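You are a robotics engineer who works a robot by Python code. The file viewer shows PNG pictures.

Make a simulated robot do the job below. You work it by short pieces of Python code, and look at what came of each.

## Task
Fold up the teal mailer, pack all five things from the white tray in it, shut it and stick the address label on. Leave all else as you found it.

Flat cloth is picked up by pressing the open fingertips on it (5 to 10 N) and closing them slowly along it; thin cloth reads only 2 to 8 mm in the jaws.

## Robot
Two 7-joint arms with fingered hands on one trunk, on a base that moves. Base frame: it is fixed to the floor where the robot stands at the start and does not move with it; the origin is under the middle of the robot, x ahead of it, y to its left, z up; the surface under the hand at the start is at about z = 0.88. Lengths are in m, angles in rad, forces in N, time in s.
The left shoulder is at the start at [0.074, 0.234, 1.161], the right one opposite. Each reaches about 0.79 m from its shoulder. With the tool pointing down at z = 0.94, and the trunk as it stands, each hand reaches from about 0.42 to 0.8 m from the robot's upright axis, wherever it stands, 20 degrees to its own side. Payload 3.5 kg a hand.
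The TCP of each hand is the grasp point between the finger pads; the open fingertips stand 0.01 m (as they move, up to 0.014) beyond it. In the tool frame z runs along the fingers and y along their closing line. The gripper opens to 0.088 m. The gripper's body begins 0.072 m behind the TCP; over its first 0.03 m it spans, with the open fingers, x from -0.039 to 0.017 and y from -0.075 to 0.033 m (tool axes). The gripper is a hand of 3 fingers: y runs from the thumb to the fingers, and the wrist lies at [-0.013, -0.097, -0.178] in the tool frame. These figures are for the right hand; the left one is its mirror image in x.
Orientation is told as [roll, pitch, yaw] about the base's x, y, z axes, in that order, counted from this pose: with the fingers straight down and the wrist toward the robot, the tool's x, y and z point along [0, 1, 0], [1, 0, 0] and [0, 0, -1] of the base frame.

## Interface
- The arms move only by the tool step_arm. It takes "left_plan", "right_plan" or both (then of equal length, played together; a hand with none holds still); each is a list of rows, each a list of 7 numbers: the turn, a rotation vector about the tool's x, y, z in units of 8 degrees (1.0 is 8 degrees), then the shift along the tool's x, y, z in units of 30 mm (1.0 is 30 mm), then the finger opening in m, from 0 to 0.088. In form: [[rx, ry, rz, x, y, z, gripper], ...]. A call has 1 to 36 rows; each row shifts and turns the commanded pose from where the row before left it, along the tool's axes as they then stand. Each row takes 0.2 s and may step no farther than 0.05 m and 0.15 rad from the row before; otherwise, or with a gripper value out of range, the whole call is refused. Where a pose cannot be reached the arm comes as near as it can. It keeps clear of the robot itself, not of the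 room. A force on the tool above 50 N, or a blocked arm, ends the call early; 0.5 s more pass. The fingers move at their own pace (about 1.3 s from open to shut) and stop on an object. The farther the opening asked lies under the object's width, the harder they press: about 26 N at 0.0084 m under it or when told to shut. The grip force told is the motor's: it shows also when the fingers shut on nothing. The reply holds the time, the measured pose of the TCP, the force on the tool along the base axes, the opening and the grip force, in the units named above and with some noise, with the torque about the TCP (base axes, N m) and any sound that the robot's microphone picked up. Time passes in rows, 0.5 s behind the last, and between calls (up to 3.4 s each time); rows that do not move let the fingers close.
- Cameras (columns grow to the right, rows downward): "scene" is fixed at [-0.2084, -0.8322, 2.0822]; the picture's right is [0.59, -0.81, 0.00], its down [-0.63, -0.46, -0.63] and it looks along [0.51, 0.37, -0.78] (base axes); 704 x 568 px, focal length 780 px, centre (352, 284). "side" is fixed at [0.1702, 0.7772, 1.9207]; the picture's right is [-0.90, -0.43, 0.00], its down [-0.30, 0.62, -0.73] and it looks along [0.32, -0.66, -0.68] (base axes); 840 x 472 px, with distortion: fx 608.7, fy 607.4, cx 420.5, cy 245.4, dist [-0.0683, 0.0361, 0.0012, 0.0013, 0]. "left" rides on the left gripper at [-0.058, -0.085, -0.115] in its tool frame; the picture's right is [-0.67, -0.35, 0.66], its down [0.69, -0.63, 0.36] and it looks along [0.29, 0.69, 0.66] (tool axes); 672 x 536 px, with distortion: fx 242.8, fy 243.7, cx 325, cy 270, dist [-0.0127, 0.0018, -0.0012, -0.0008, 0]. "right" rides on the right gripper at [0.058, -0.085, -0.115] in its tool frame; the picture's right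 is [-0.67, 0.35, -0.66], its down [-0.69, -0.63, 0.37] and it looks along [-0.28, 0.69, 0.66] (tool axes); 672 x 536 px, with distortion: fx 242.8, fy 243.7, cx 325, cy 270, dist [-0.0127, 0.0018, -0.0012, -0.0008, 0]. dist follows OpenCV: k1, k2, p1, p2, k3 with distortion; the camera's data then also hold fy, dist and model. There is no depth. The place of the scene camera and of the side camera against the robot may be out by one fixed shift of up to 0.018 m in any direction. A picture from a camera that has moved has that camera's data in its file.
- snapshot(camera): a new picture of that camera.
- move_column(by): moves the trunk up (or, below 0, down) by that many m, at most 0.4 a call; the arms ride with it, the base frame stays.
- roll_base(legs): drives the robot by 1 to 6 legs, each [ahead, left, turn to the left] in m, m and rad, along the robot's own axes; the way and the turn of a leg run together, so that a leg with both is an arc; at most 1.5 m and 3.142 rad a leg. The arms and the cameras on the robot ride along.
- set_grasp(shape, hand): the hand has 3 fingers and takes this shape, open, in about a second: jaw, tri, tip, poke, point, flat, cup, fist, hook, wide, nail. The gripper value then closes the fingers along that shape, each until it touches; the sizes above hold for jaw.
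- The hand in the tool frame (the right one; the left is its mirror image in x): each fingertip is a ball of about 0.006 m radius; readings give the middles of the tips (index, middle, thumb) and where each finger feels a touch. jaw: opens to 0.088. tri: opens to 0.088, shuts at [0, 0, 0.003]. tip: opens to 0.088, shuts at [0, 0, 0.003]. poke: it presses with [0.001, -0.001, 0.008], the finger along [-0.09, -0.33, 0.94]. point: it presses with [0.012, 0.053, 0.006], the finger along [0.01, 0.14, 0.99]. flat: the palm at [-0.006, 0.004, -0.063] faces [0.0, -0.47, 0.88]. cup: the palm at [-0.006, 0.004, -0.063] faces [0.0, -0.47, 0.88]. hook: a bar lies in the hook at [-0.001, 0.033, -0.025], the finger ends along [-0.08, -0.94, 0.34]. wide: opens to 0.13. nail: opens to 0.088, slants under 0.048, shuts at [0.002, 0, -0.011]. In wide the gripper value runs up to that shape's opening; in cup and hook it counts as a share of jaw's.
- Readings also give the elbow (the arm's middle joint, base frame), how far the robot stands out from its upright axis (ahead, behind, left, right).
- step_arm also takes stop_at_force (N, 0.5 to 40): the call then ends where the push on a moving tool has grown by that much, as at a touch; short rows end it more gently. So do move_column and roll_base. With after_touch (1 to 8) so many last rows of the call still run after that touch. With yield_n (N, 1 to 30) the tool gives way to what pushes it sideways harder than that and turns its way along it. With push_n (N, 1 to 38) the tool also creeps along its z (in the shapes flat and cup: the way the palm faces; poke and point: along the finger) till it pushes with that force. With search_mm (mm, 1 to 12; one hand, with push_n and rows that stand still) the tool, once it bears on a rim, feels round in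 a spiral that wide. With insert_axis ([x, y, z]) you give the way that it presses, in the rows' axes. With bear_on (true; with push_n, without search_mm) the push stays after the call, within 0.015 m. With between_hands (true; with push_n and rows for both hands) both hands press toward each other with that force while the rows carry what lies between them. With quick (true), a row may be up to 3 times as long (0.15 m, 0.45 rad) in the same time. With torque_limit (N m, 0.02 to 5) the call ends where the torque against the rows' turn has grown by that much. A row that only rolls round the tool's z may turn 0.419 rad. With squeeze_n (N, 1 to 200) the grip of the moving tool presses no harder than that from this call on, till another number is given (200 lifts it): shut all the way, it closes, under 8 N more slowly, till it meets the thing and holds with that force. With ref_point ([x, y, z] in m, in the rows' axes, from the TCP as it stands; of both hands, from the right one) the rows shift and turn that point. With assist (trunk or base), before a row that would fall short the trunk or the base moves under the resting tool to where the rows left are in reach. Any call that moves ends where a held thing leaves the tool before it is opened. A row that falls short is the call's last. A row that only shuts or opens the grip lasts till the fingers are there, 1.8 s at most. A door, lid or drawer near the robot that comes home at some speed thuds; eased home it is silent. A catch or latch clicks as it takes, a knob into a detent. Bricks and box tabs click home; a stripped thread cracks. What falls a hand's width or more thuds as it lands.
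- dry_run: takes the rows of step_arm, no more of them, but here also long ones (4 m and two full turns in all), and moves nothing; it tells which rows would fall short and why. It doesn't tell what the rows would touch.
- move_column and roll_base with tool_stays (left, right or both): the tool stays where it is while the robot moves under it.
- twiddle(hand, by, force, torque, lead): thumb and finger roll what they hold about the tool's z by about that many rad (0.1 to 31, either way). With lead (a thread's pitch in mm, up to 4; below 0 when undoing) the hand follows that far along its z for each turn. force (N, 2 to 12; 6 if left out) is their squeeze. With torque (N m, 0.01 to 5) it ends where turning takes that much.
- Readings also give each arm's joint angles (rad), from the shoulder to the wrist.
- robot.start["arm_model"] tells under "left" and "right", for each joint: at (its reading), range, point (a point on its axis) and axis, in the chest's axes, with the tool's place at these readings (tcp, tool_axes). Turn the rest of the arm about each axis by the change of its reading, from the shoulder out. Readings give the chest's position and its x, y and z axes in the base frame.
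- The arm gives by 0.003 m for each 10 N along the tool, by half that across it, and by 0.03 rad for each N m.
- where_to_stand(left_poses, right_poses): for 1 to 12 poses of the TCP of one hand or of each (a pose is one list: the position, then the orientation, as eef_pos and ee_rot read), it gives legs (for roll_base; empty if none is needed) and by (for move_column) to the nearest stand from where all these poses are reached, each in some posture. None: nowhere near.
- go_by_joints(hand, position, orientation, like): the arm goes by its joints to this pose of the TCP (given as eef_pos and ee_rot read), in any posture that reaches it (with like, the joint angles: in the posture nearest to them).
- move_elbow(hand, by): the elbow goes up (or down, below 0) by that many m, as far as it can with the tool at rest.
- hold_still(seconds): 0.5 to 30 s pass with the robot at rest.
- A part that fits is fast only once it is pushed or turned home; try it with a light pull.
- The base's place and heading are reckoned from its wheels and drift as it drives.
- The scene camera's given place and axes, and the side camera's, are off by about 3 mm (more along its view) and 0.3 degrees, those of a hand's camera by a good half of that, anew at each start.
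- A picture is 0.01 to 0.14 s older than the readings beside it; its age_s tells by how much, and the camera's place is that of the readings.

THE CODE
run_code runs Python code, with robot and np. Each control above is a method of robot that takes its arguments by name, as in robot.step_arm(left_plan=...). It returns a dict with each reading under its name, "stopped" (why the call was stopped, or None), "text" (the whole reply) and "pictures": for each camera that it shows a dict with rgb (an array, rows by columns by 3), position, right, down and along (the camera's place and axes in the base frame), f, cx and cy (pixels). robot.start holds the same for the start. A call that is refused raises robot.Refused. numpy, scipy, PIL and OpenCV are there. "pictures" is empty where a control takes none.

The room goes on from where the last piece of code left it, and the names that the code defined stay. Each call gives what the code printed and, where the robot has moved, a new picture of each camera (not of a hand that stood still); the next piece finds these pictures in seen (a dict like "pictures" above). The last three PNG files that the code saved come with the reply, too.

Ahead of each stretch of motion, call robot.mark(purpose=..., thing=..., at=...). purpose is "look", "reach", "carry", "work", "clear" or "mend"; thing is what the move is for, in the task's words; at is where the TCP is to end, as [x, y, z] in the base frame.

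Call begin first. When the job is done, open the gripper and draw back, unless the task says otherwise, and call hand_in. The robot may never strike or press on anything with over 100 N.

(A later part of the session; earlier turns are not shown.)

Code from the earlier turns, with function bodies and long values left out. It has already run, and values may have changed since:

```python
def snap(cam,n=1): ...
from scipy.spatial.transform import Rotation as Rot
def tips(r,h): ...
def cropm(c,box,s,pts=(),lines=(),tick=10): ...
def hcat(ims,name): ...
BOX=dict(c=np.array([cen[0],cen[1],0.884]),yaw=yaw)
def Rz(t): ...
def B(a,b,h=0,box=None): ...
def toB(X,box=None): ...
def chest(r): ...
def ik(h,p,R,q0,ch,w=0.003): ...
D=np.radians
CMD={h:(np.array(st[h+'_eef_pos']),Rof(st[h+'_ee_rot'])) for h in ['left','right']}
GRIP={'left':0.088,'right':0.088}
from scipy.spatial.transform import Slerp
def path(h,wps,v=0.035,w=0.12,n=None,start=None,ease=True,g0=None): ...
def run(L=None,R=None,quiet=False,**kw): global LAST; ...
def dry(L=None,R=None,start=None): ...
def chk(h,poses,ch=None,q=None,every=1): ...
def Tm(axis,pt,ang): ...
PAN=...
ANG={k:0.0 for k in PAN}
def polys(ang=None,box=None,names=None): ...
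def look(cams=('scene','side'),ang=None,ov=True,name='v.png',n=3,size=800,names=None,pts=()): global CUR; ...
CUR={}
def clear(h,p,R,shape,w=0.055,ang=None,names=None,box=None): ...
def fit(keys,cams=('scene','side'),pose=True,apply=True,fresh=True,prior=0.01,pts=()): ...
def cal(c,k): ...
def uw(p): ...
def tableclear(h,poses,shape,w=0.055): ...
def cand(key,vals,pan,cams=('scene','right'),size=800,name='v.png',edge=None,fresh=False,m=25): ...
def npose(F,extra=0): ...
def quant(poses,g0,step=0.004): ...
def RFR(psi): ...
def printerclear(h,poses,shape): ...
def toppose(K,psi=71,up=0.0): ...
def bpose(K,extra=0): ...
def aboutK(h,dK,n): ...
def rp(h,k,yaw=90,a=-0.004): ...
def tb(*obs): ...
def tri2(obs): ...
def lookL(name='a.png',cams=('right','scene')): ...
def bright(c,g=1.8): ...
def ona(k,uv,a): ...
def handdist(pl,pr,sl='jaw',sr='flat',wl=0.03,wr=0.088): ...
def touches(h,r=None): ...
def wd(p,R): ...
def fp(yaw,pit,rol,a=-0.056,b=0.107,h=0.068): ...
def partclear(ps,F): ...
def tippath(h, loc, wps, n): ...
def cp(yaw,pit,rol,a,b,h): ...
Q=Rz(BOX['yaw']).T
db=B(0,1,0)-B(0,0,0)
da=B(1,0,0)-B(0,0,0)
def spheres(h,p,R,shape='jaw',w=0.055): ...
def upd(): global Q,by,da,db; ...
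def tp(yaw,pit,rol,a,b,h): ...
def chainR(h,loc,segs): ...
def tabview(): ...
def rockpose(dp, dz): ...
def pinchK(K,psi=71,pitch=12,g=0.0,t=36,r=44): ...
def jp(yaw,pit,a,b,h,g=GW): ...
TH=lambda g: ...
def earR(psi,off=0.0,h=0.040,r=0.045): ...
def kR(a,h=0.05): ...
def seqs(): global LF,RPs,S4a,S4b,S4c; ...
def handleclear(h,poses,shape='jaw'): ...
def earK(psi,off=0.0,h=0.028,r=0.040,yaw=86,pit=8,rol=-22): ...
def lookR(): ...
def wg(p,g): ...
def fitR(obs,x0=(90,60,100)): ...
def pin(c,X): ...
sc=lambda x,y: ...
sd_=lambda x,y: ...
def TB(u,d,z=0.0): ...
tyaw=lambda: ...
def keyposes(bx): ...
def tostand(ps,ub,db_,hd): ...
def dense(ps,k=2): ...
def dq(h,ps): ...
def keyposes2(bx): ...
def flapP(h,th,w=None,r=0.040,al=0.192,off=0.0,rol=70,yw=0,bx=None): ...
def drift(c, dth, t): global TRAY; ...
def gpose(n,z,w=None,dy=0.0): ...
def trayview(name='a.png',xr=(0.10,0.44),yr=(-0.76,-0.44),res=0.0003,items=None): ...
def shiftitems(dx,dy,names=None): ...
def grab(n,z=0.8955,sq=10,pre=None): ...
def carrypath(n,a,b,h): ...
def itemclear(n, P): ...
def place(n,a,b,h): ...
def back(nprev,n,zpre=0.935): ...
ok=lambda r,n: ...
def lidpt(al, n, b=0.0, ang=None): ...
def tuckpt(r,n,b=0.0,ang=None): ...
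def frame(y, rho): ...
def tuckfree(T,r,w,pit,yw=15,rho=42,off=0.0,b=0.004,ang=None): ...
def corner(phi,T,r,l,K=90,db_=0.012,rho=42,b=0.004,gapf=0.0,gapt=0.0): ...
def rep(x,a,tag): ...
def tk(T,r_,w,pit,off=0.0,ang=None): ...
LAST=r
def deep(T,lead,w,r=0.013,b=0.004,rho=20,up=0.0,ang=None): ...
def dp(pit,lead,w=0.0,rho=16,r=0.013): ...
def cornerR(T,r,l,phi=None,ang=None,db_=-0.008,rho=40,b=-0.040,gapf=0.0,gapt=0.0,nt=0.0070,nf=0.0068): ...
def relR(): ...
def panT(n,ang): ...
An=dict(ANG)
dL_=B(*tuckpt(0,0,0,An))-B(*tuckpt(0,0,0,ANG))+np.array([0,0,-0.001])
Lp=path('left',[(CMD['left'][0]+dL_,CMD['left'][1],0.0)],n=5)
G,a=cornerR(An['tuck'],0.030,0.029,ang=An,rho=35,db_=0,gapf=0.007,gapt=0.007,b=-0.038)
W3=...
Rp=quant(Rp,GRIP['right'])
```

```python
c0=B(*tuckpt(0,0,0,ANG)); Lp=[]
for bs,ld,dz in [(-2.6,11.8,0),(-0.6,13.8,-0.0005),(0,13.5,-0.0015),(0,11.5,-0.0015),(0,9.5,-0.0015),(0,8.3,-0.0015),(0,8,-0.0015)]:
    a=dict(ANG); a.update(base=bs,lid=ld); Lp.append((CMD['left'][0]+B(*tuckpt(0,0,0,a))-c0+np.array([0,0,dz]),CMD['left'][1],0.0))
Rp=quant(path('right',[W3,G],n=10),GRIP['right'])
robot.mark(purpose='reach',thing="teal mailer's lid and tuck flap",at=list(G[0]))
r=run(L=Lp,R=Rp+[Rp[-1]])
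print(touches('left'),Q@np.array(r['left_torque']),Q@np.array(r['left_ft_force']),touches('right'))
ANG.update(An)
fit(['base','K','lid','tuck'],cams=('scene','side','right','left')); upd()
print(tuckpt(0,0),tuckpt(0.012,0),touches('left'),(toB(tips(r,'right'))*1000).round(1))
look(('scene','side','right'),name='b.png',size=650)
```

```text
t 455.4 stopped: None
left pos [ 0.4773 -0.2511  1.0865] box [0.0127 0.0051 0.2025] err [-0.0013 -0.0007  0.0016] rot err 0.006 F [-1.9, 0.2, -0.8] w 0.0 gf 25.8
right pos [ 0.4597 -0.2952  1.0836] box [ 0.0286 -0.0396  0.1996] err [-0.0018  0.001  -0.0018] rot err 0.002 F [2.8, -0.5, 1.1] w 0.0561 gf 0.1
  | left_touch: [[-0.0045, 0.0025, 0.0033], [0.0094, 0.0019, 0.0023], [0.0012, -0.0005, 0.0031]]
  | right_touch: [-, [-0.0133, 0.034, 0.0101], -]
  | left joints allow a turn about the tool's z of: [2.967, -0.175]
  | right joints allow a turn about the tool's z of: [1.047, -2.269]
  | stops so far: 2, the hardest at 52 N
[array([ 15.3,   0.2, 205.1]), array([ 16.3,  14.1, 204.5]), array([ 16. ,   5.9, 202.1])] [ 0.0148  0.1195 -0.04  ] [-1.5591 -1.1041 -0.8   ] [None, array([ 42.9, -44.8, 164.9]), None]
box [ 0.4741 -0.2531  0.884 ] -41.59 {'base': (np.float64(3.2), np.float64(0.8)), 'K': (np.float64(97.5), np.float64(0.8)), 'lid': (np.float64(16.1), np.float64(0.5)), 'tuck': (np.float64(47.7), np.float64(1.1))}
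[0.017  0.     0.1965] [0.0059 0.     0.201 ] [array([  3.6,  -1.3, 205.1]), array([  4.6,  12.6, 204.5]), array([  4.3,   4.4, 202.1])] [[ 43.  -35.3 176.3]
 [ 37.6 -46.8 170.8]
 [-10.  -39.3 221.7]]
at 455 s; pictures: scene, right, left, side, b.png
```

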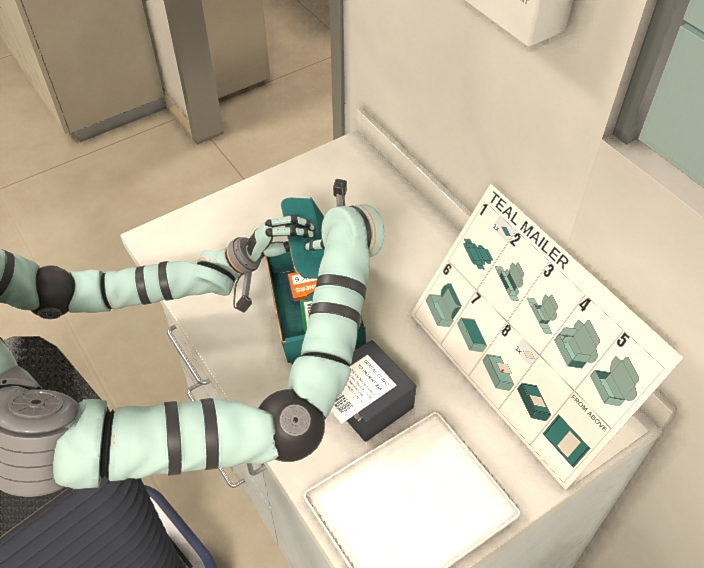

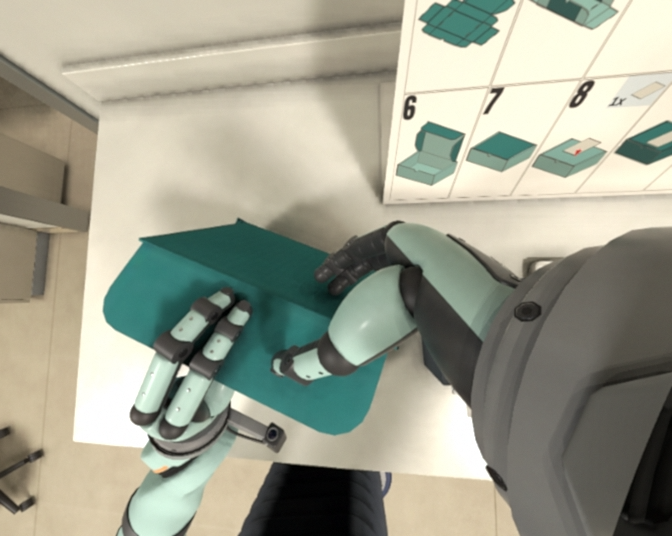

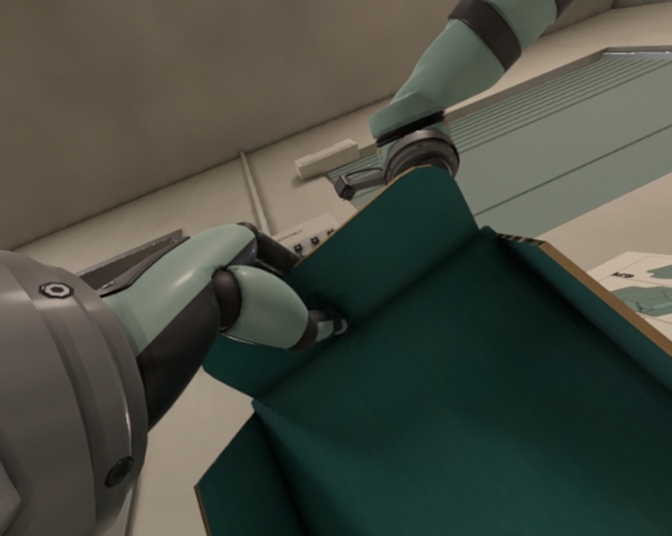

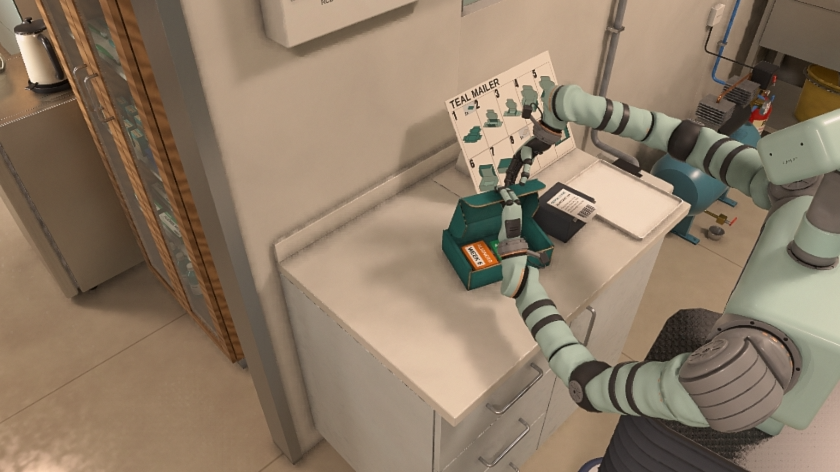

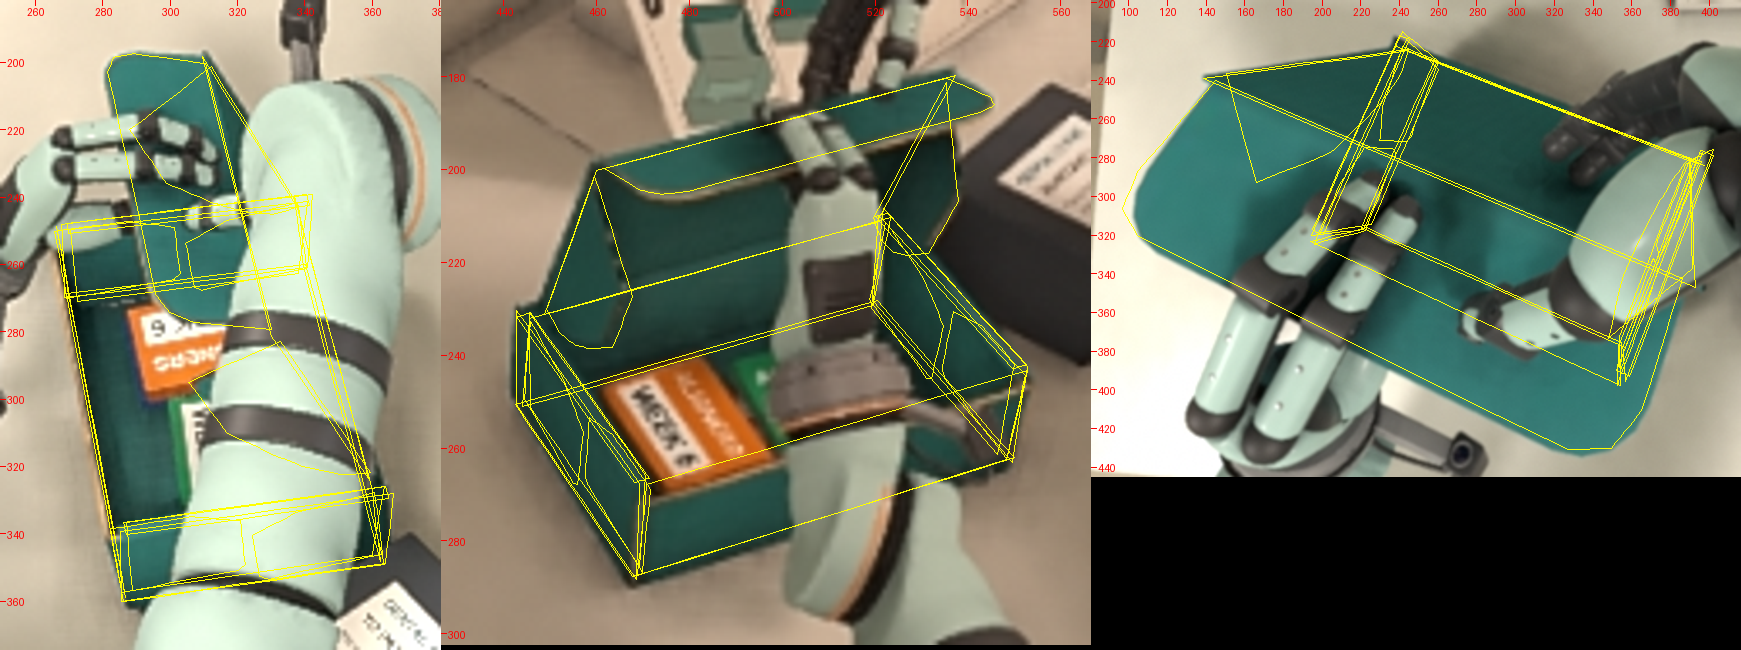

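```python
for b0 in (-3,0.0):
    ANG.update(base=b0,K=96,lid=12+b0,tuck=52); BOX.update(c=np.array([0.477,-0.258,0.884]),yaw=D(-41.5))
    fit(['base','lid','tuck'],cams=('scene','side','right','left'),fresh=False); upd()
    print(tuckpt(0,0),tuckpt(0.012,0),touches('left'),touches('right'),(toB(tips(r,'right'))*1000).round(1))
    if b0<0: sv=(dict(ANG),dict(BOX))
ANG.update(sv[0]); BOX.update(sv[1]); upd()
print([np.round(uw(B(a_,b_)),3) for a_ in (-0.074,0.074) for b_ in (-0.111,0.111)])
look(('scene','side','right'),name='b.png',size=650)
```

```text
box [ 0.4781 -0.258   0.884 ] -41.51 {'base': (np.float64(-1.8), np.float64(0.2)), 'lid': (np.float64(13.2), np.float64(0.3)), 'tuck': (np.float64(53.0), np.float64(0.9))}
[0.0115 0.     0.2   ] [0.     0.     0.2033] [array([ -2.7,  -0.3, 205.1]), array([ -1.7,  13.7, 204.5]), array([ -2. ,   5.4, 202.1])] [None, array([ 25.1, -45.1, 164.9]), None] [[ 36.7 -34.3 176.3]
 [ 31.2 -45.8 170.8]
 [-16.4 -38.2 221.7]]
box [ 0.4784 -0.2583  0.884 ] -41.44 {'base': (np.float64(-2.1), np.float64(0.2)), 'lid': (np.float64(12.9), np.float64(0.3)), 'tuck': (np.float64(54.7), np.float64(0.9))}
[0.0112 0.     0.2008] [-0.0005  0.      0.2037] [array([ -3. ,  -0.3, 205.1]), array([ -2. ,  13.6, 204.5]), array([ -2.3,   5.4, 202.1])] [None, array([ 24.7, -45.2, 164.9]), None] [[ 36.4 -34.3 176.3]
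 [ 30.9 -45.9 170.8]
 [-16.7 -38.2 221.7]]
[array([0.461, 0.124]), array([0.255, 0.206]), array([0.516, 0.261]), array([0.31 , 0.344])]
at 455 s; pictures: b.png
```

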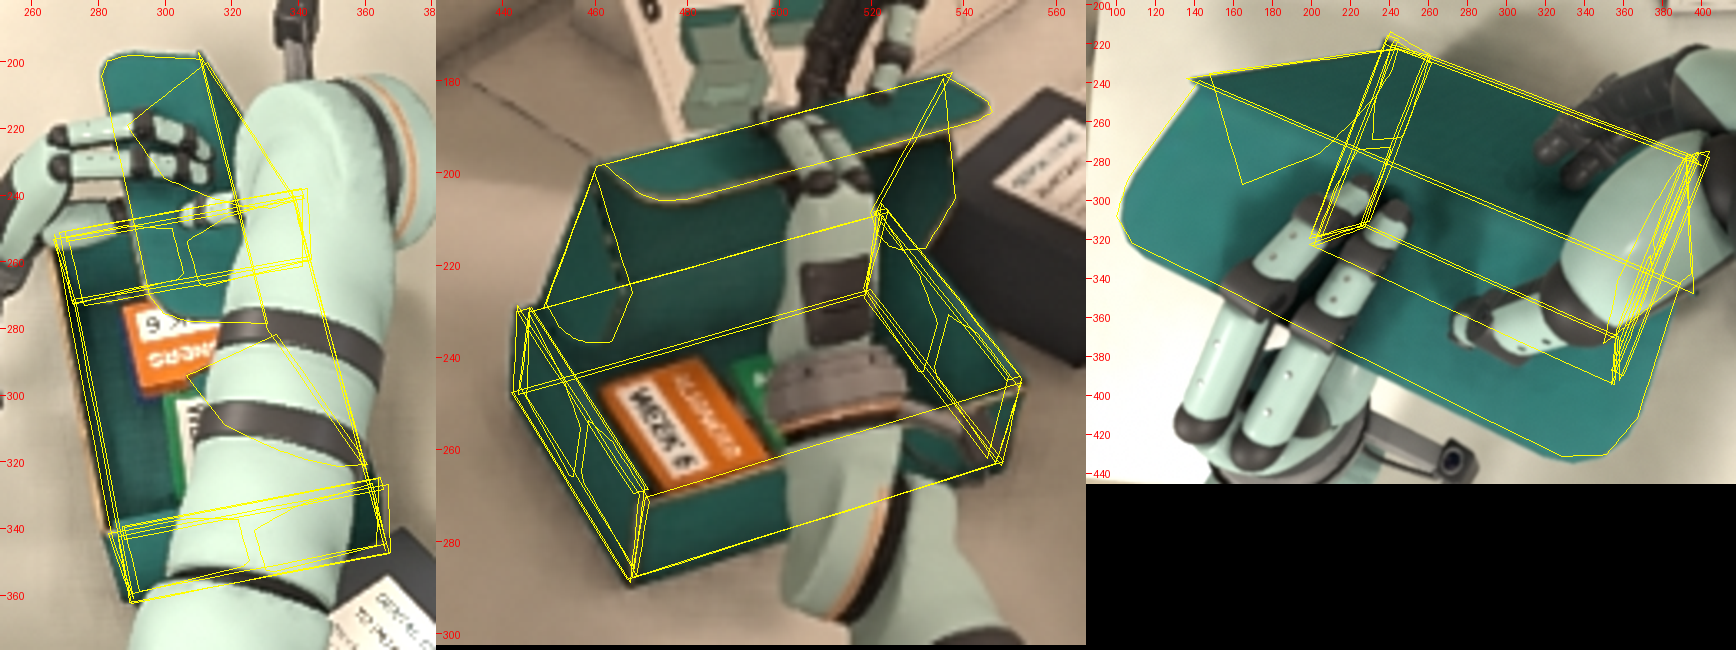

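```python
ANG.update(base=-2.0,K=96,lid=13.0,tuck=53)
def CR(T,base,lid,r=0.031,l=0.029,K=96,b=-0.038,**k):
    a=dict(ANG); a.update(base=base,lid=lid,K=K); return cornerR(T,r,l,ang=a,rho=35,db_=0,b=b,**k)
steps=[(53,-2,13,0.002),(58,-2,13,0),(64,-2,13,0),(70,-1.7,13,0),(76,-1,13,0),(81,-0.3,13,0),(86,0,13,0),(90,0,13,0),(94,0,13,0),(97,0,13,0),(99,0,13,0)]
Rq=[CR(T,bs,ld,gapt=g) for T,bs,ld,g in steps]
print((toB(CMD['right'][0])*1000).round(1))
for (p,a),s in zip(Rq,steps): print(s,(toB(p[0])*1000).round(1),round(p[2],4),clear('right',p[0],p[1],'jaw',w=p[2],ang=a,names=['lid','tuck','dR']))
pL,RL=CMD['left']
Lw=(B(-0.065,0.150,0.135),frame(np.array([np.cos(D(50)),0,np.sin(D(50))]),25),0.030)
L1=(pL-0.035*RL[:,2]+np.array([0,0,-0.005]),RL,0.034); L2=(pL-0.072*RL[:,2]+0.012*db+np.array([0,0,-0.008]),Slerp([0,1],Rot.from_matrix([RL,Lw[1]]))(0.15).as_matrix(),0.034)
Lout=path('left',[L1,L2,wg(Lw,0.034)],g0=0.034,v=0.03)
Lq=[(pL,RL,0.0)]*3+[(pL,RL,0.012),(pL+np.array([0,0,-0.002]),RL,0.026)]+Lout
for i,p in enumerate(Lq):
    pr,a=Rq[min(i,len(Rq)-1)]
    print(i,(toB(p[0])*1000).round(1),p[2],clear('left',p[0],p[1],'jaw',w=p[2],ang=a,names=['lid','tuck','dL','F']),handdist(p,pr,'jaw','jaw',p[2],pr[2]))
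d_=dry(L=Lq,R=[p for p,a in Rq])
```

```text
[ 12.9 -39.6 201.4]
(53, -2, 13, 0.002) [  9.6 -39.1 199. ] 0.0512 {'lid': (-0.7, 20), 'tuck': (0.5, 28), 'dR': (36.5, 18)}
(58, -2, 13, 0) [  8.5 -39.1 196.8] 0.0498 {'lid': (-0.7, 20), 'tuck': (-1.5, 28), 'dR': (35.2, 14)}
(64, -2, 13, 0) [  7.8 -39.1 195.3] 0.0489 {'lid': (-0.7, 20), 'tuck': (-1.5, 28), 'dR': (34.1, 14)}
(70, -1.7, 13, 0) [  8.2 -39.1 193.3] 0.0479 {'lid': (-0.7, 20), 'tuck': (-1.5, 28), 'dR': (33.1, 14)}
(76, -1, 13, 0) [ 10.1 -39.1 190.6] 0.0467 {'lid': (-0.7, 20), 'tuck': (-1.5, 28), 'dR': (32.0, 14)}
(81, -0.3, 13, 0) [ 12.2 -39.1 188.3] 0.0455 {'lid': (-0.7, 20), 'tuck': (-1.5, 28), 'dR': (31.2, 14)}
(86, 0, 13, 0) [ 13.1 -39.1 186.4] 0.0442 {'lid': (-0.7, 20), 'tuck': (-1.5, 28), 'dR': (30.4, 14)}
(90, 0, 13, 0) [ 13.  -39.1 185.3] 0.0431 {'lid': (-0.7, 20), 'tuck': (-1.5, 28), 'dR': (29.8, 14)}
(94, 0, 13, 0) [ 13.  -39.1 184.2] 0.0419 {'lid': (-0.7, 20), 'tuck': (-1.5, 28), 'dR': (29.1, 14)}
(97, 0, 13, 0) [ 13.1 -39.1 183.4] 0.0409 {'lid': (-0.7, 20), 'tuck': (-1.5, 28), 'dR': (28.7, 14)}
(99, 0, 13, 0) [ 13.2 -39.1 182.9] 0.0403 {'lid': (-0.7, 20), 'tuck': (-1.5, 28), 'dR': (28.4, 14)}
0 [ -4.7   6.1 200.9] 0.0 {'lid': (6.3, 20), 'tuck': (-5.2, 12), 'dL': (69.9, 0), 'F': (42.4, 2)} (np.float64(26.2), 11, 28)
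1 [ -4.7   6.1 200.9] 0.0 {'lid': (6.3, 20), 'tuck': (-3.9, 12), 'dL': (69.9, 0), 'F': (42.4, 2)} (np.float64(26.0), 11, 28)
2 [ -4.7   6.1 200.9] 0.0 {'lid': (6.3, 20), 'tuck': (-2.3, 12), 'dL': (69.9, 0), 'F': (42.4, 2)} (np.float64(26.3), 11, 28)
3 [ -4.7   6.1 200.9] 0.012 {'lid': (9.3, 28), 'tuck': (2.4, 28), 'dL': (70.6, 0), 'F': (42.6, 2)} (np.float64(27.5), 11, 28)
4 [ -4.7   6.1 198.9] 0.026 {'lid': (14.0, 28), 'tuck': (8.7, 28), 'dL': (72.3, 0), 'F': (42.1, 2)} (np.float64(29.7), 11, 28)
5 [-14.    6.4 199. ] 0.034 {'lid': (25.8, 28), 'tuck': (6.5, 26), 'dL': (80.2, 24), 'F': (50.8, 2)} (np.float64(32.2), 12, 28)
6 [-33.4   9.3 195.6] 0.034 {'lid': (45.4, 20), 'tuck': (2.8, 28), 'dL': (80.9, 28), 'F': (64.5, 0)} (np.float64(38.0), 12, 28)
7 [-59.8  18.3 192.7] 0.034 {'lid': (68.0, 20), 'tuck': (16.1, 28), 'dL': (78.2, 28), 'F': (88.4, 0)} (np.float64(57.7), 12, 28)
8 [-78.6  31.2 189.5] 0.034 {'lid': (83.8, 20), 'tuck': (37.2, 28), 'dL': (77.2, 28), 'F': (94.7, 28)} (np.float64(78.2), 12, 28)
9 [-88.8  46.  184.6] 0.034 {'lid': (90.7, 20), 'tuck': (49.9, 20), 'dL': (75.2, 28), 'F': (91.0, 28)} (np.float64(93.8), 12, 28)
10 [-95.5  62.4 178. ] 0.034 {'lid': (94.7, 20), 'tuck': (51.2, 20), 'dL': (70.6, 20), 'F': (86.7, 28)} (np.float64(108.8), 12, 28)
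11 [-97.7  80.7 169.9] 0.034 {'lid': (95.0, 20), 'tuck': (48.9, 20), 'dL': (61.2, 20), 'F': (80.7, 28)} (np.float64(123.3), 12, 28)
12 [-94.4 100.8 160.2] 0.034 {'lid': (92.1, 20), 'tuck': (47.5, 12), 'dL': (51.9, 20), 'F': (72.0, 28)} (np.float64(138.2), 12, 28)
13 [-84.5 123.  149. ] 0.034 {'lid': (89.1, 12), 'tuck': (45.9, 12), 'dL': (44.5, 12), 'F': (62.0, 28)} (np.float64(154.7), 12, 28)
14 [-72.3 141.1 139.7] 0.034 {'lid': (85.9, 12), 'tuck': (51.6, 12), 'dL': (42.9, 12), 'F': (59.2, 28)} (np.float64(169.1), 12, 28)
15 [-65. 150. 135.] 0.034 {'lid': (85.0, 12), 'tuck': (57.3, 12), 'dL': (45.8, 12), 'F': (60.5, 28)} (np.float64(176.6), 12, 28)
every row is in reach
left fingertips at the last pose, as now bent (base frame): [[0.527, -0.109, 1.023], [0.539, -0.102, 1.019], [0.526, -0.102, 1.015]]
right fingertips at the last pose, as now bent (base frame): [[0.489, -0.314, 1.056], [0.48, -0.321, 1.048], [0.437, -0.273, 1.074]]
at 455 s; pictures: scene, side
```

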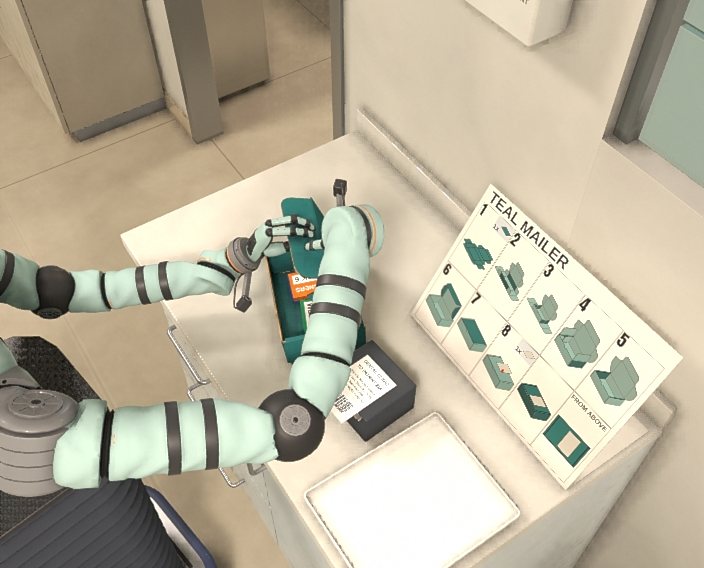

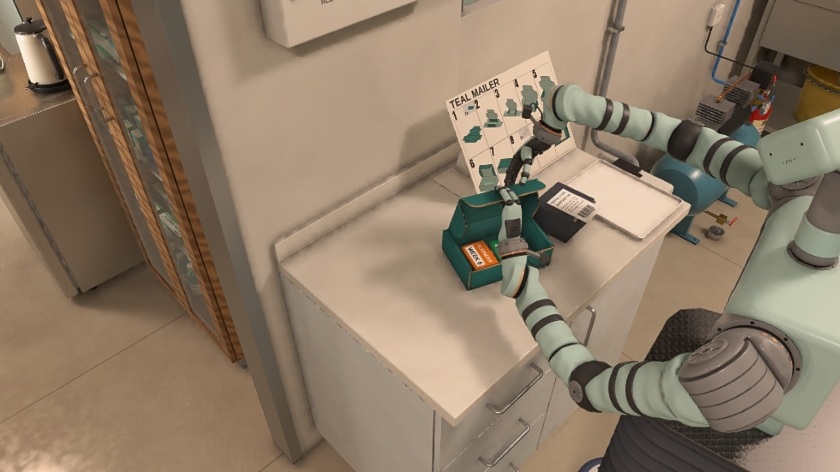

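```python
dz=lambda z:np.array([0,0,z])
Lq=[(pL,RL,0.0)]*3+[(pL+dz(-0.001),RL,0.012),(pL+dz(-0.004),RL,0.026),(pL+dz(-0.007),RL,0.034)]
Rs=[wg(p,g) for (p,a),g in zip(Rq[:6],[0.050,0.050,0.0468,0.0468,0.0435,0.0435])]
robot.mark(purpose='work',thing="teal mailer's tuck flap",at=list(Rs[-1][0]))
r=run(L=Lq+[Lq[-1]],R=Rs+[Rs[-1]])
print(touches('left'),touches('right'),Q@np.array(r['right_ft_force']),Q@np.array(r['right_torque']))
ANG.update(Rq[5][1])
fit(['base','K','lid','tuck'],cams=('scene','side','right','left')); upd()
print(tuckpt(0,0),(toB(tips(r,'right'))*1000).round(1))
look(('scene','side','right'),name='b.png',size=650)
```

```text
t 457.3 stopped: None
left pos [ 0.4763 -0.2495  1.0803] box [-0.007   0.0052  0.1963] err [-0.0023  0.0009  0.0024] rot err 0.005 F [0.0, 0.4, 0.2] w 0.0369 gf 0.1
right pos [ 0.4598 -0.2951  1.0705] box [ 0.0108 -0.0399  0.1865] err [-0.0015  0.0004 -0.0018] rot err 0.007 F [0.4, 1.0, 1.7] w 0.0445 gf 0.1
  | right_touch: [-, -, [-0.0069, -0.0335, 0.0087]]
  | left joints allow a turn about the tool's z of: [2.967, -0.175]
  | right joints allow a turn about the tool's z of: [1.222, -2.443]
  | stops so far: 2, the hardest at 52 N
[] [None, None, array([-24.1, -40.6, 191.3])] [-0.3631  1.014   1.7   ] [ 0.0043  0.0706 -0.06  ]
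box [ 0.4867 -0.2677  0.884 ] -50.34 {'base': (np.float64(0.3), np.float64(0.5)), 'K': (np.float64(96.0), np.float64(0.7)), 'lid': (np.float64(24.0), np.float64(0.6)), 'tuck': (np.float64(46.3), np.float64(1.0))}
[-0.005   0.      0.1868] [[ 26.6 -27.7 174.5]
 [ 25.  -40.3 167.4]
 [-25.1 -42.8 197.5]]
at 457 s; pictures: scene, right, left, side, b.png
```

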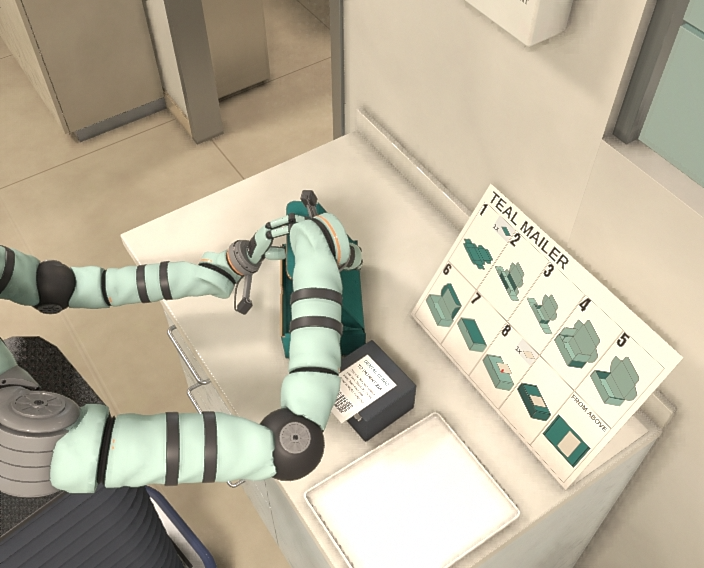

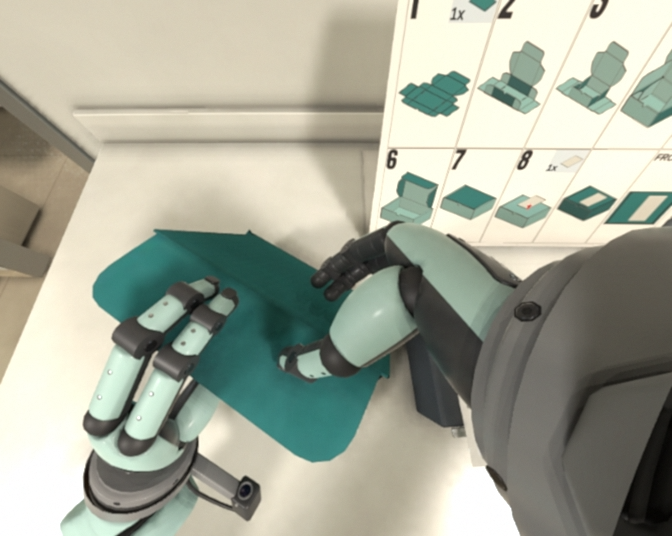

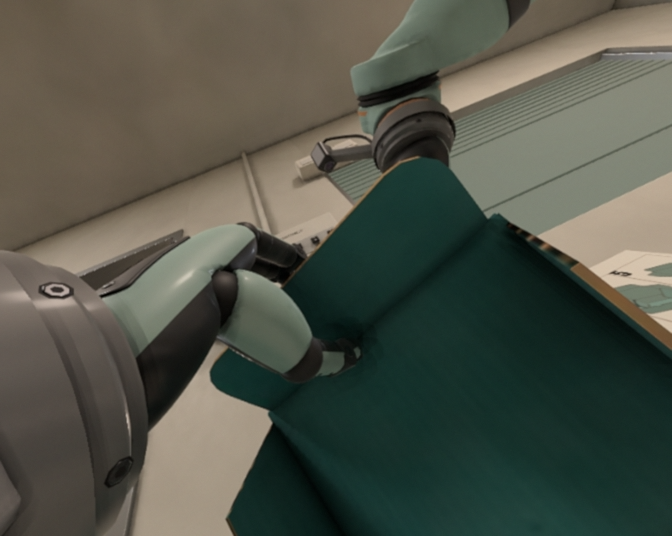

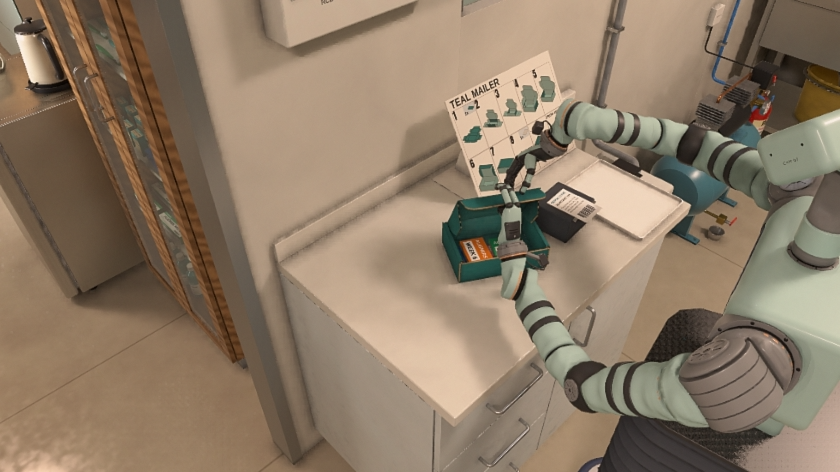

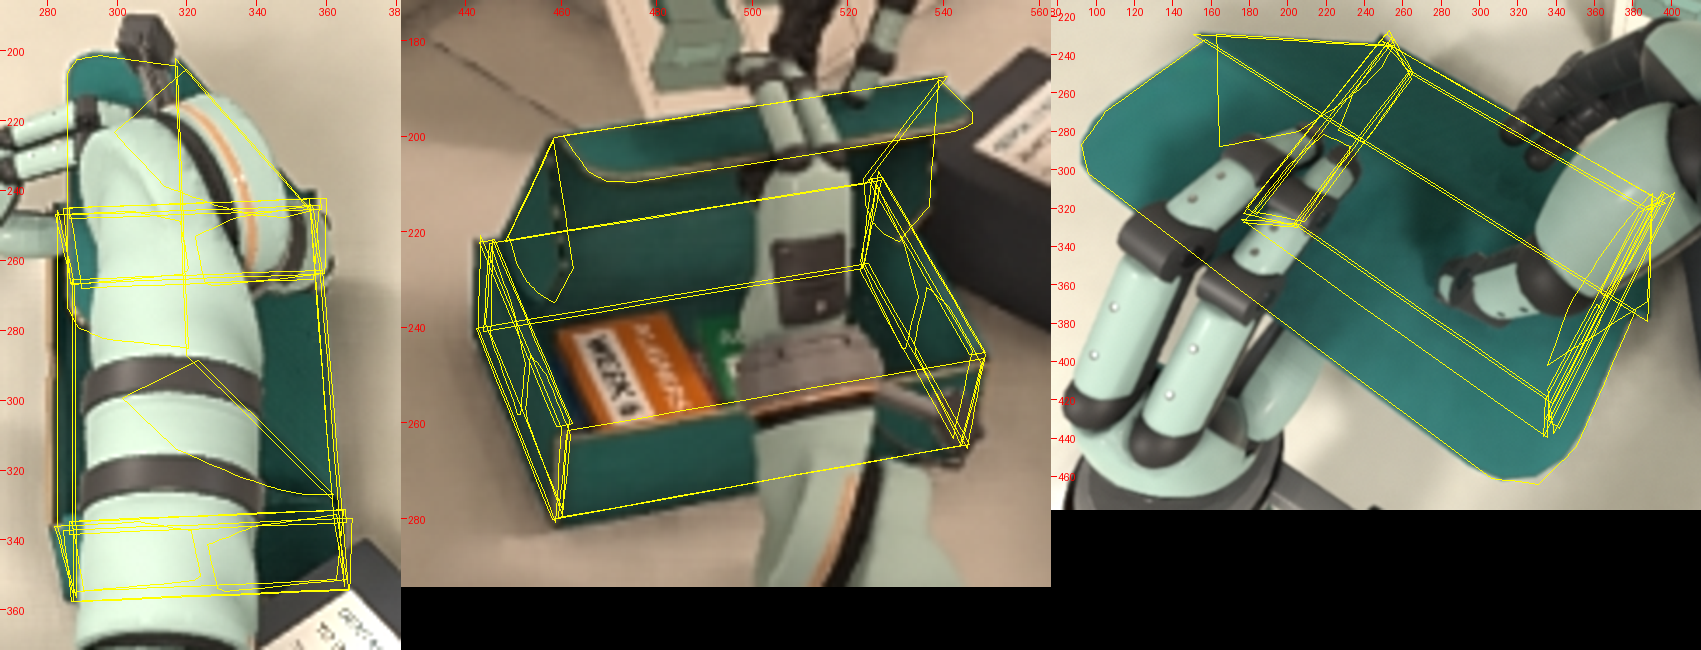

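```python
ANG.update(base=0.0)
print([np.round(uw(B(a_,b_)),3) for a_ in (-0.074,0.074) for b_ in (-0.111,0.111)])
def AA(phi,T,K=None):
    a=dict(ANG); a['K']=K or ANG['K']; a.update(base=0.0,lid=phi-(a['K']-90),tuck=T); return a
def yv(p): return np.array([np.cos(D(p)),0,np.sin(D(p))])
def lidR(a,s=0.045,gap=0.0,pit=-31,rho=35,b=0.0):
    R=frame(yv(pit),-rho); Rb=Rz(BOX['yaw']).T@R; nl=lidpt(0.2,1,0,a)-lidpt(0.2,0,0,a)
    tp=np.array([(0.005,0.005,0.003),(-0.009,0.005,0.003),(0,-0.006,0.003)]); e=-(tp@Rb.T@nl).min()
    return (B(*lidpt(0.138+s,0.0015+0.0062+gap+e,b,a)),R,0.0)
def pinL(a,r,pit,w=0.0,rho=13,b=0.004):
    R=frame(yv(pit),rho); return (B(*tuckpt(r,0,b,a))-R@np.array([0,0.001,0.0025]),R,w)
def fingL(a,r,pit,w,gap=0.0,rho=13,b=0.004):
    R=frame(yv(pit),rho); Rb=Rz(BOX['yaw']).T@R; nt=tuckpt(0.03,1,0,a)-tuckpt(0.03,0,0,a)
    e=-min((Rb@np.array([x,0,0]))@nt for x in (-0.005,0.009))
    return (B(*tuckpt(r,0.0015+0.0055+gap+e,b,a))-R@np.array([0,w/2+0.006,0.003]),R,w)
A0=dict(ANG)
P1=pinL(A0,0.042,90,0.036); print((toB(CMD['left'][0])*1000).round(1),(toB(P1[0])*1000).round(1))
L1=path('left',[P1],v=0.015,w=0.08)
for p in L1: print(clear('left',p[0],p[1],'jaw',w=0.036,names=['lid','tuck','F']),handdist(p,CMD['right'],'jaw','jaw',0.036,0.044))
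A1=AA(22,50)
pR,RR=CMD['right']; Rt=lidR(A1,gap=0.001)
Ra=(pR+0.018*da+dz(0.020),RR,0.044); Rb_=(pR+0.052*da+dz(0.006)+0.012*db,Slerp([0,1],Rot.from_matrix([RR,Rt[1]]))(0.5).as_matrix(),0.020); Rc=lidR(A1,s=0.075,gap=0.012,b=-0.008)
R2=quant(path('right',[Ra,Rb_,Rc,Rt],v=0.022),0.0435)
L2=[wg(P1,0.0)]*2+path('left',[pinL(A1,0.042,90)],start=P1[:2],g0=0.0,n=len(R2)-4)
for i,p in enumerate(R2):
    f=np.clip((i-1)/(len(R2)-4),0,1); a=AA(30-8*f,46+4*f)
    print((toB(p[0])*1000).round(1),round(p[2],3),clear('right',p[0],p[1],'jaw',w=p[2],ang=a,names=['lid','tuck','K']))
q=chk('right',R2,every=3)
qL=chk('left',L1+L2,every=4)
for phi,T,r_,pit,w in [(22,65,.042,90,0),(22,85,.042,92,0),(22,92,.042,88,.02),(23,100,.041,76,.04),(26,106,.04,62,.04),(35,110,.039,50,.04),(50,111,.038,45,.04),(62,111,.038,45,.04),(68,111,.036,45,.04),(73,108,.030,45,.04)]:
    a=AA(phi,T); p=pinL(a,r_,pit) if w==0 else fingL(a,r_,pit,w); pr=lidR(a,pit=np.interp(phi,[22,70],[-31,-18]))
    qL,e,_=ik('left',p[0],p[1],qL,chest(LAST)); q,e2,_=ik('right',pr[0],pr[1],q,chest(LAST))
    print(phi,T,(toB(p[0])*1000).round(0),'tip',(tuckpt(0.056,0,0,a)*1000).round(0),clear('left',p[0],p[1],'jaw',w=max(w,0.003),ang=a,names=['lid','tuck','F','dL']),tableclear('left',[p],'jaw'),handdist(p,pr,'jaw','jaw',w,0.0)[0],round(e,3),qL.round(2),round(e2,3),clear('right',pr[0],pr[1],'jaw',w=0.0,ang=a,names=['lid']))
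```

```text
[array([0.45 , 0.125]), array([0.259, 0.238]), array([0.525, 0.252]), array([0.334, 0.365])]
[-18.5   4.9 193.9] [-49.2   4.6 195.3]
{'lid': (10.3, 28), 'tuck': (5.3, 6), 'F': (49.0, 2)} (np.float64(31.1), 12, 28)
{'lid': (15.1, 28), 'tuck': (9.0, 7), 'F': (57.4, 2)} (np.float64(31.2), 12, 28)
{'lid': (21.4, 28), 'tuck': (12.4, 7), 'F': (67.0, 0)} (np.float64(32.4), 12, 28)
{'lid': (27.9, 28), 'tuck': (13.8, 10), 'F': (72.3, 0)} (np.float64(34.8), 12, 28)
{'lid': (33.0, 28), 'tuck': (13.9, 11), 'F': (76.1, 0)} (np.float64(37.3), 12, 28)
{'lid': (35.5, 28), 'tuck': (13.4, 11), 'F': (77.9, 0)} (np.float64(38.6), 12, 28)
[  9.7 -37.9 196.6] 0.043 {'lid': (14.6, 28), 'tuck': (9.3, 28), 'K': (109.5, 20)}
[ 20.4 -37.6 207.7] 0.043 {'lid': (23.5, 28), 'tuck': (22.8, 28), 'K': (118.0, 20)}
[ 40.2 -33.  204.5] 0.033 {'lid': (24.8, 28), 'tuck': (24.8, 28), 'K': (115.0, 20)}
[ 57.1 -25.3 194.4] 0.02 {'lid': (33.1, 28), 'tuck': (34.1, 28), 'K': (107.5, 20)}
[ 59.8 -18.2 178.1] 0.012 {'lid': (27.4, 28), 'tuck': (36.5, 28), 'K': (92.9, 20)}
[ 59.3 -11.3 155.7] 0.004 {'lid': (17.4, 28), 'tuck': (38.6, 24), 'K': (72.4, 20)}
[ 59.6  -5.4 134.7] 0.0 {'lid': (8.6, 28), 'tuck': (28.4, 0), 'K': (52.6, 20)}
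[ 60.1  -1.6 119.4] 0.0 {'lid': (3.4, 28), 'tuck': (19.1, 0), 'K': (37.2, 20)}
[ 60.3  -0.  112.2] 0.0 {'lid': (0.9, 28), 'tuck': (15.7, 0), 'K': (30.0, 20)}
0 err 0.000 0.00 [ 1.09  0.88 -0.7   1.57  1.64 -1.58  2.1 ] elbow [ 0.123 -0.494  1.173]
3 err 0.000 0.00 [ 1.15  0.81 -0.7   1.31  1.65 -1.56  2.  ] elbow [ 0.143 -0.476  1.178]
6 err 0.000 0.00 [ 1.11  0.71 -0.73  1.19  1.54 -1.45  2.01] elbow [ 0.151 -0.455  1.152]
8 err 0.000 0.00 [ 1.09  0.67 -0.74  1.14  1.5  -1.39  1.96] elbow [ 0.153 -0.447  1.143]
0 err 0.000 0.00 [ 0.7  -0.07 -0.46  1.02 -0.05  0.79 -0.08] elbow [0.174 0.097 1.002]
4 err 0.000 0.00 [ 0.71  0.11 -0.6   1.13 -0.03  0.77  0.16] elbow [0.193 0.143 1.003]
8 err 0.000 0.00 [ 0.72  0.12 -0.61  1.13 -0.03  0.78  0.19] elbow [0.196 0.146 1.006]
12 err 0.000 0.00 [ 0.78  0.09 -0.6   1.06 -0.03  0.78  0.19] elbow [0.206 0.132 1.017]
22 65 [-33.   5. 196.] tip [-44.   0. 198.] {'lid': (32.9, 20), 'tuck': (-1.0, 12), 'F': (66.7, 0), 'dL': (85.5, 20)} (np.float64(0.0501), 'sphere', 1, 'row', 0) 78.1 0.0 [ 0.77  0.09 -0.61  1.04 -0.04  0.82  0.18] 0.0 {'lid': (-0.1, 28)}
22 85 [-31.   5. 182.] tip [-42.   0. 179.] {'lid': (30.8, 20), 'tuck': (-1.9, 20), 'F': (51.0, 0), 'dL': (81.0, 20)} (np.float64(0.0297), 'sphere', 1, 'row', 0) 77.3 0.0 [ 0.79  0.05 -0.61  0.91 -0.07  0.97  0.12] 0.0 {'lid': (-0.1, 28)}
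22 92 [-34.   5. 169.] tip [-40.   0. 172.] {'lid': (33.3, 20), 'tuck': (-0.5, 20), 'F': (53.2, 0), 'dL': (80.3, 20)} (np.float64(0.0292), 'sphere', 1, 'row', 0) 77.4 0.0 [ 0.76  0.08 -0.63  0.98 -0.05  0.86  0.17] 0.0 {'lid': (-0.1, 28)}
23 100 [-39.   5. 154.] tip [-38.   0. 164.] {'lid': (32.7, 20), 'tuck': (-0.5, 20), 'F': (59.4, 24), 'dL': (78.8, 20)} (np.float64(0.0524), 'sphere', 1, 'row', 0) 79.0 0.0 [ 0.71  0.18 -0.67  1.2   0.05  0.49  0.33] 0.0 {'lid': (-0.1, 28)}
26 106 [-48.   5. 149.] tip [-39.   0. 153.] {'lid': (32.2, 20), 'tuck': (-0.5, 20), 'F': (56.2, 28), 'dL': (77.5, 19)} (np.float64(0.0946), 'sphere', 1, 'row', 0) 77.3 0.0 [ 0.74  0.3  -0.75  1.41  0.23  0.07  0.53] 0.0 {'lid': (-0.1, 28)}
35 110 [-65.   5. 135.] tip [-48.   0. 134.] {'lid': (30.6, 19), 'tuck': (-0.5, 20), 'F': (42.2, 28), 'dL': (76.2, 19)} (np.float64(0.1098), 'sphere', 28, 'row', 0) 78.8 0.0 [ 0.78  0.41 -0.82  1.54  0.41 -0.23  0.66] 0.0 {'lid': (-0.1, 28)}
50 111 [-84.   5. 106.] tip [-62.   0. 102.] {'lid': (23.8, 18), 'tuck': (-0.5, 20), 'F': (25.1, 28), 'dL': (74.4, 18)} (np.float64(0.082), 'sphere', 28, 'row', 0) 83.3 0.0 [ 0.76  0.46 -0.86  1.59  0.45 -0.29  0.68] 0.0 {'lid': (0.5, 20)}
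62 111 [-93.   5.  78.] tip [-66.   0.  75.] {'lid': (18.5, 18), 'tuck': (-0.5, 20), 'F': (22.5, 20), 'dL': (71.9, 16)} (np.float64(0.0541), 'sphere', 28, 'row', 0) 84.2 0.0 [ 0.7   0.45 -0.87  1.56  0.4  -0.22  0.64] 0.0 {'lid': (0.3, 20)}
68 111 [-95.   5.  65.] tip [-67.   0.  62.] {'lid': (14.6, 18), 'tuck': (-0.5, 20), 'F': (9.8, 20), 'dL': (70.4, 16)} (np.float64(0.0416), 'sphere', 28, 'row', 0) 84.2 0.0 [ 0.69  0.44 -0.88  1.53  0.39 -0.18  0.63] 0.0 {'lid': (0.3, 20)}
73 108 [-98.   5.  60.] tip [-69.   0.  50.] {'lid': (10.8, 18), 'tuck': (-0.5, 20), 'F': (3.7, 20), 'dL': (70.3, 16)} (np.float64(0.0358), 'sphere', 28, 'row', 0) 85.1 0.0 [ 0.67  0.44 -0.88  1.53  0.38 -0.17  0.62] 0.0 {'lid': (0.2, 20)}
at 457 s; pictures: none, as the robot has not moved
```

```python
robot.mark(purpose='mend',thing="teal mailer's tuck flap",at=list(P1[0]))
L1=[wg(p,0.034) for p in L1[:-1]]+[wg(L1[-1],0.022),wg(P1,0.0)]
r=run(L=L1)
print(touches('left'),Q@np.array(r['left_ft_force']),touches('right'))
Rt=lidR(A1,gap=0.003,pit=-38); Rc=lidR(A1,s=0.075,gap=0.014,b=-0.008,pit=-37)
Rb_=(Rb_[0],Slerp([0,1],Rot.from_matrix([RR,Rt[1]]))(0.5).as_matrix(),0.020)
R2=quant(path('right',[Ra,Rb_,Rc,Rt],v=0.022),0.0435)
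L2=[wg(P1,0.0)]*2+path('left',[pinL(A1,0.042,90)],start=P1[:2],g0=0.0,n=len(R2)-3)
robot.mark(purpose='reach',thing="teal mailer's lid",at=list(Rt[0]))
r=run(L=L2,R=R2)
print(touches('left'),Q@np.array(r['left_ft_force']),Q@np.array(r['left_torque']),touches('right'),Q@np.array(r['right_ft_force']))
sv=(dict(ANG),dict(BOX)); ANG.update(A1)
fit(['base','K','lid','tuck'],cams=('scene','side','right','left')); upd()
print(tuckpt(0,0),touches('left'),(toB(tips(r,'right'))*1000).round(1))
look(('scene','side','right'),name='b.png',size=650)
```

```text
t 460.6 stopped: None
left pos [ 0.4584 -0.2248  1.0795] box [-0.0511  0.0056  0.1955] err [-0.0004  0.0021  0.0002] rot err 0.009 F [-0.5, -1.1, 0.1] w 0.0016 gf 25.7
right pos [ 0.4603 -0.2951  1.0701] box [ 0.0042 -0.0378  0.1861] err [-0.001   0.0004 -0.0022] rot err 0.004 F [-0.4, -0.2, 1.2] w 0.043 gf 0.1
  | left_touch: [[-0.0072, 0.0036, 0.0021], [0.0089, 0.0023, 0.0007], [-0.002, 0.0003, 0.0016]]
  | right_touch: [-, -, [-0.0046, -0.0306, 0.0089]]
  | left joints allow a turn about the tool's z of: [2.793, -0.698]
  | stops so far: 2, the hardest at 52 N
[array([-50.6,  -1.8, 199.1]), array([-48.5,  14.2, 197.8]), array([-50. ,   3.3, 195.8])] [ 0.5277 -1.087   0.1   ] [None, None, array([-27.4, -41.3, 190.6])]
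t 463.0 stopped: None
left pos [ 0.4703 -0.2395  1.091 ] box [-0.0322  0.0054  0.207 ] err [-0.0002  0.0016  0.0001] rot err 0.005 F [-0.2, 0.2, -0.6] w 0.001 gf 26.3
right pos [ 0.5258 -0.3134  0.9975] box [0.0601 0.001  0.1135] err [-0.0003  0.0019  0.0007] rot err 0.008 F [0.0, 0.2, 0.5] w 0.0 gf 20.6
  | left_touch: [[-0.0057, 0.0039, 0.002], [0.006, 0.0024, 0.0005], [-0.001, 0.0, 0.0028]]
  | left joints allow a turn about the tool's z of: [2.793, -0.698]
  | right joints allow a turn about the tool's z of: [0.524, -1.745]
  | stops so far: 2, the hardest at 52 N
[array([-31.5,  -0.6, 210.9]), array([-30.4,  11.2, 209.4]), array([-29.7,   3.8, 207. ])] [-0.2816 -0.0263 -0.6   ] [ 0.0126  0.0935 -0.04  ] [] [-0.154   0.1276  0.5   ]
box [ 0.4836 -0.2681  0.884 ] -50.29 {'base': (np.float64(1.9), np.float64(0.8)), 'K': (np.float64(95.0), np.float64(0.9)), 'lid': (np.float64(20.6), np.float64(0.8)), 'tuck': (np.float64(43.0), np.float64(1.7))}
[0.0111 0.     0.1936] [array([-29.8,   2. , 210.9]), array([-28.7,  13.8, 209.4]), array([-28. ,   6.4, 207. ])] [[ 64.4  10.  111.4]
 [ 59.3  -2.1 105.5]
 [ 56.5   5.  114.4]]
at 463 s; pictures: scene, right, left, side, b.png
```

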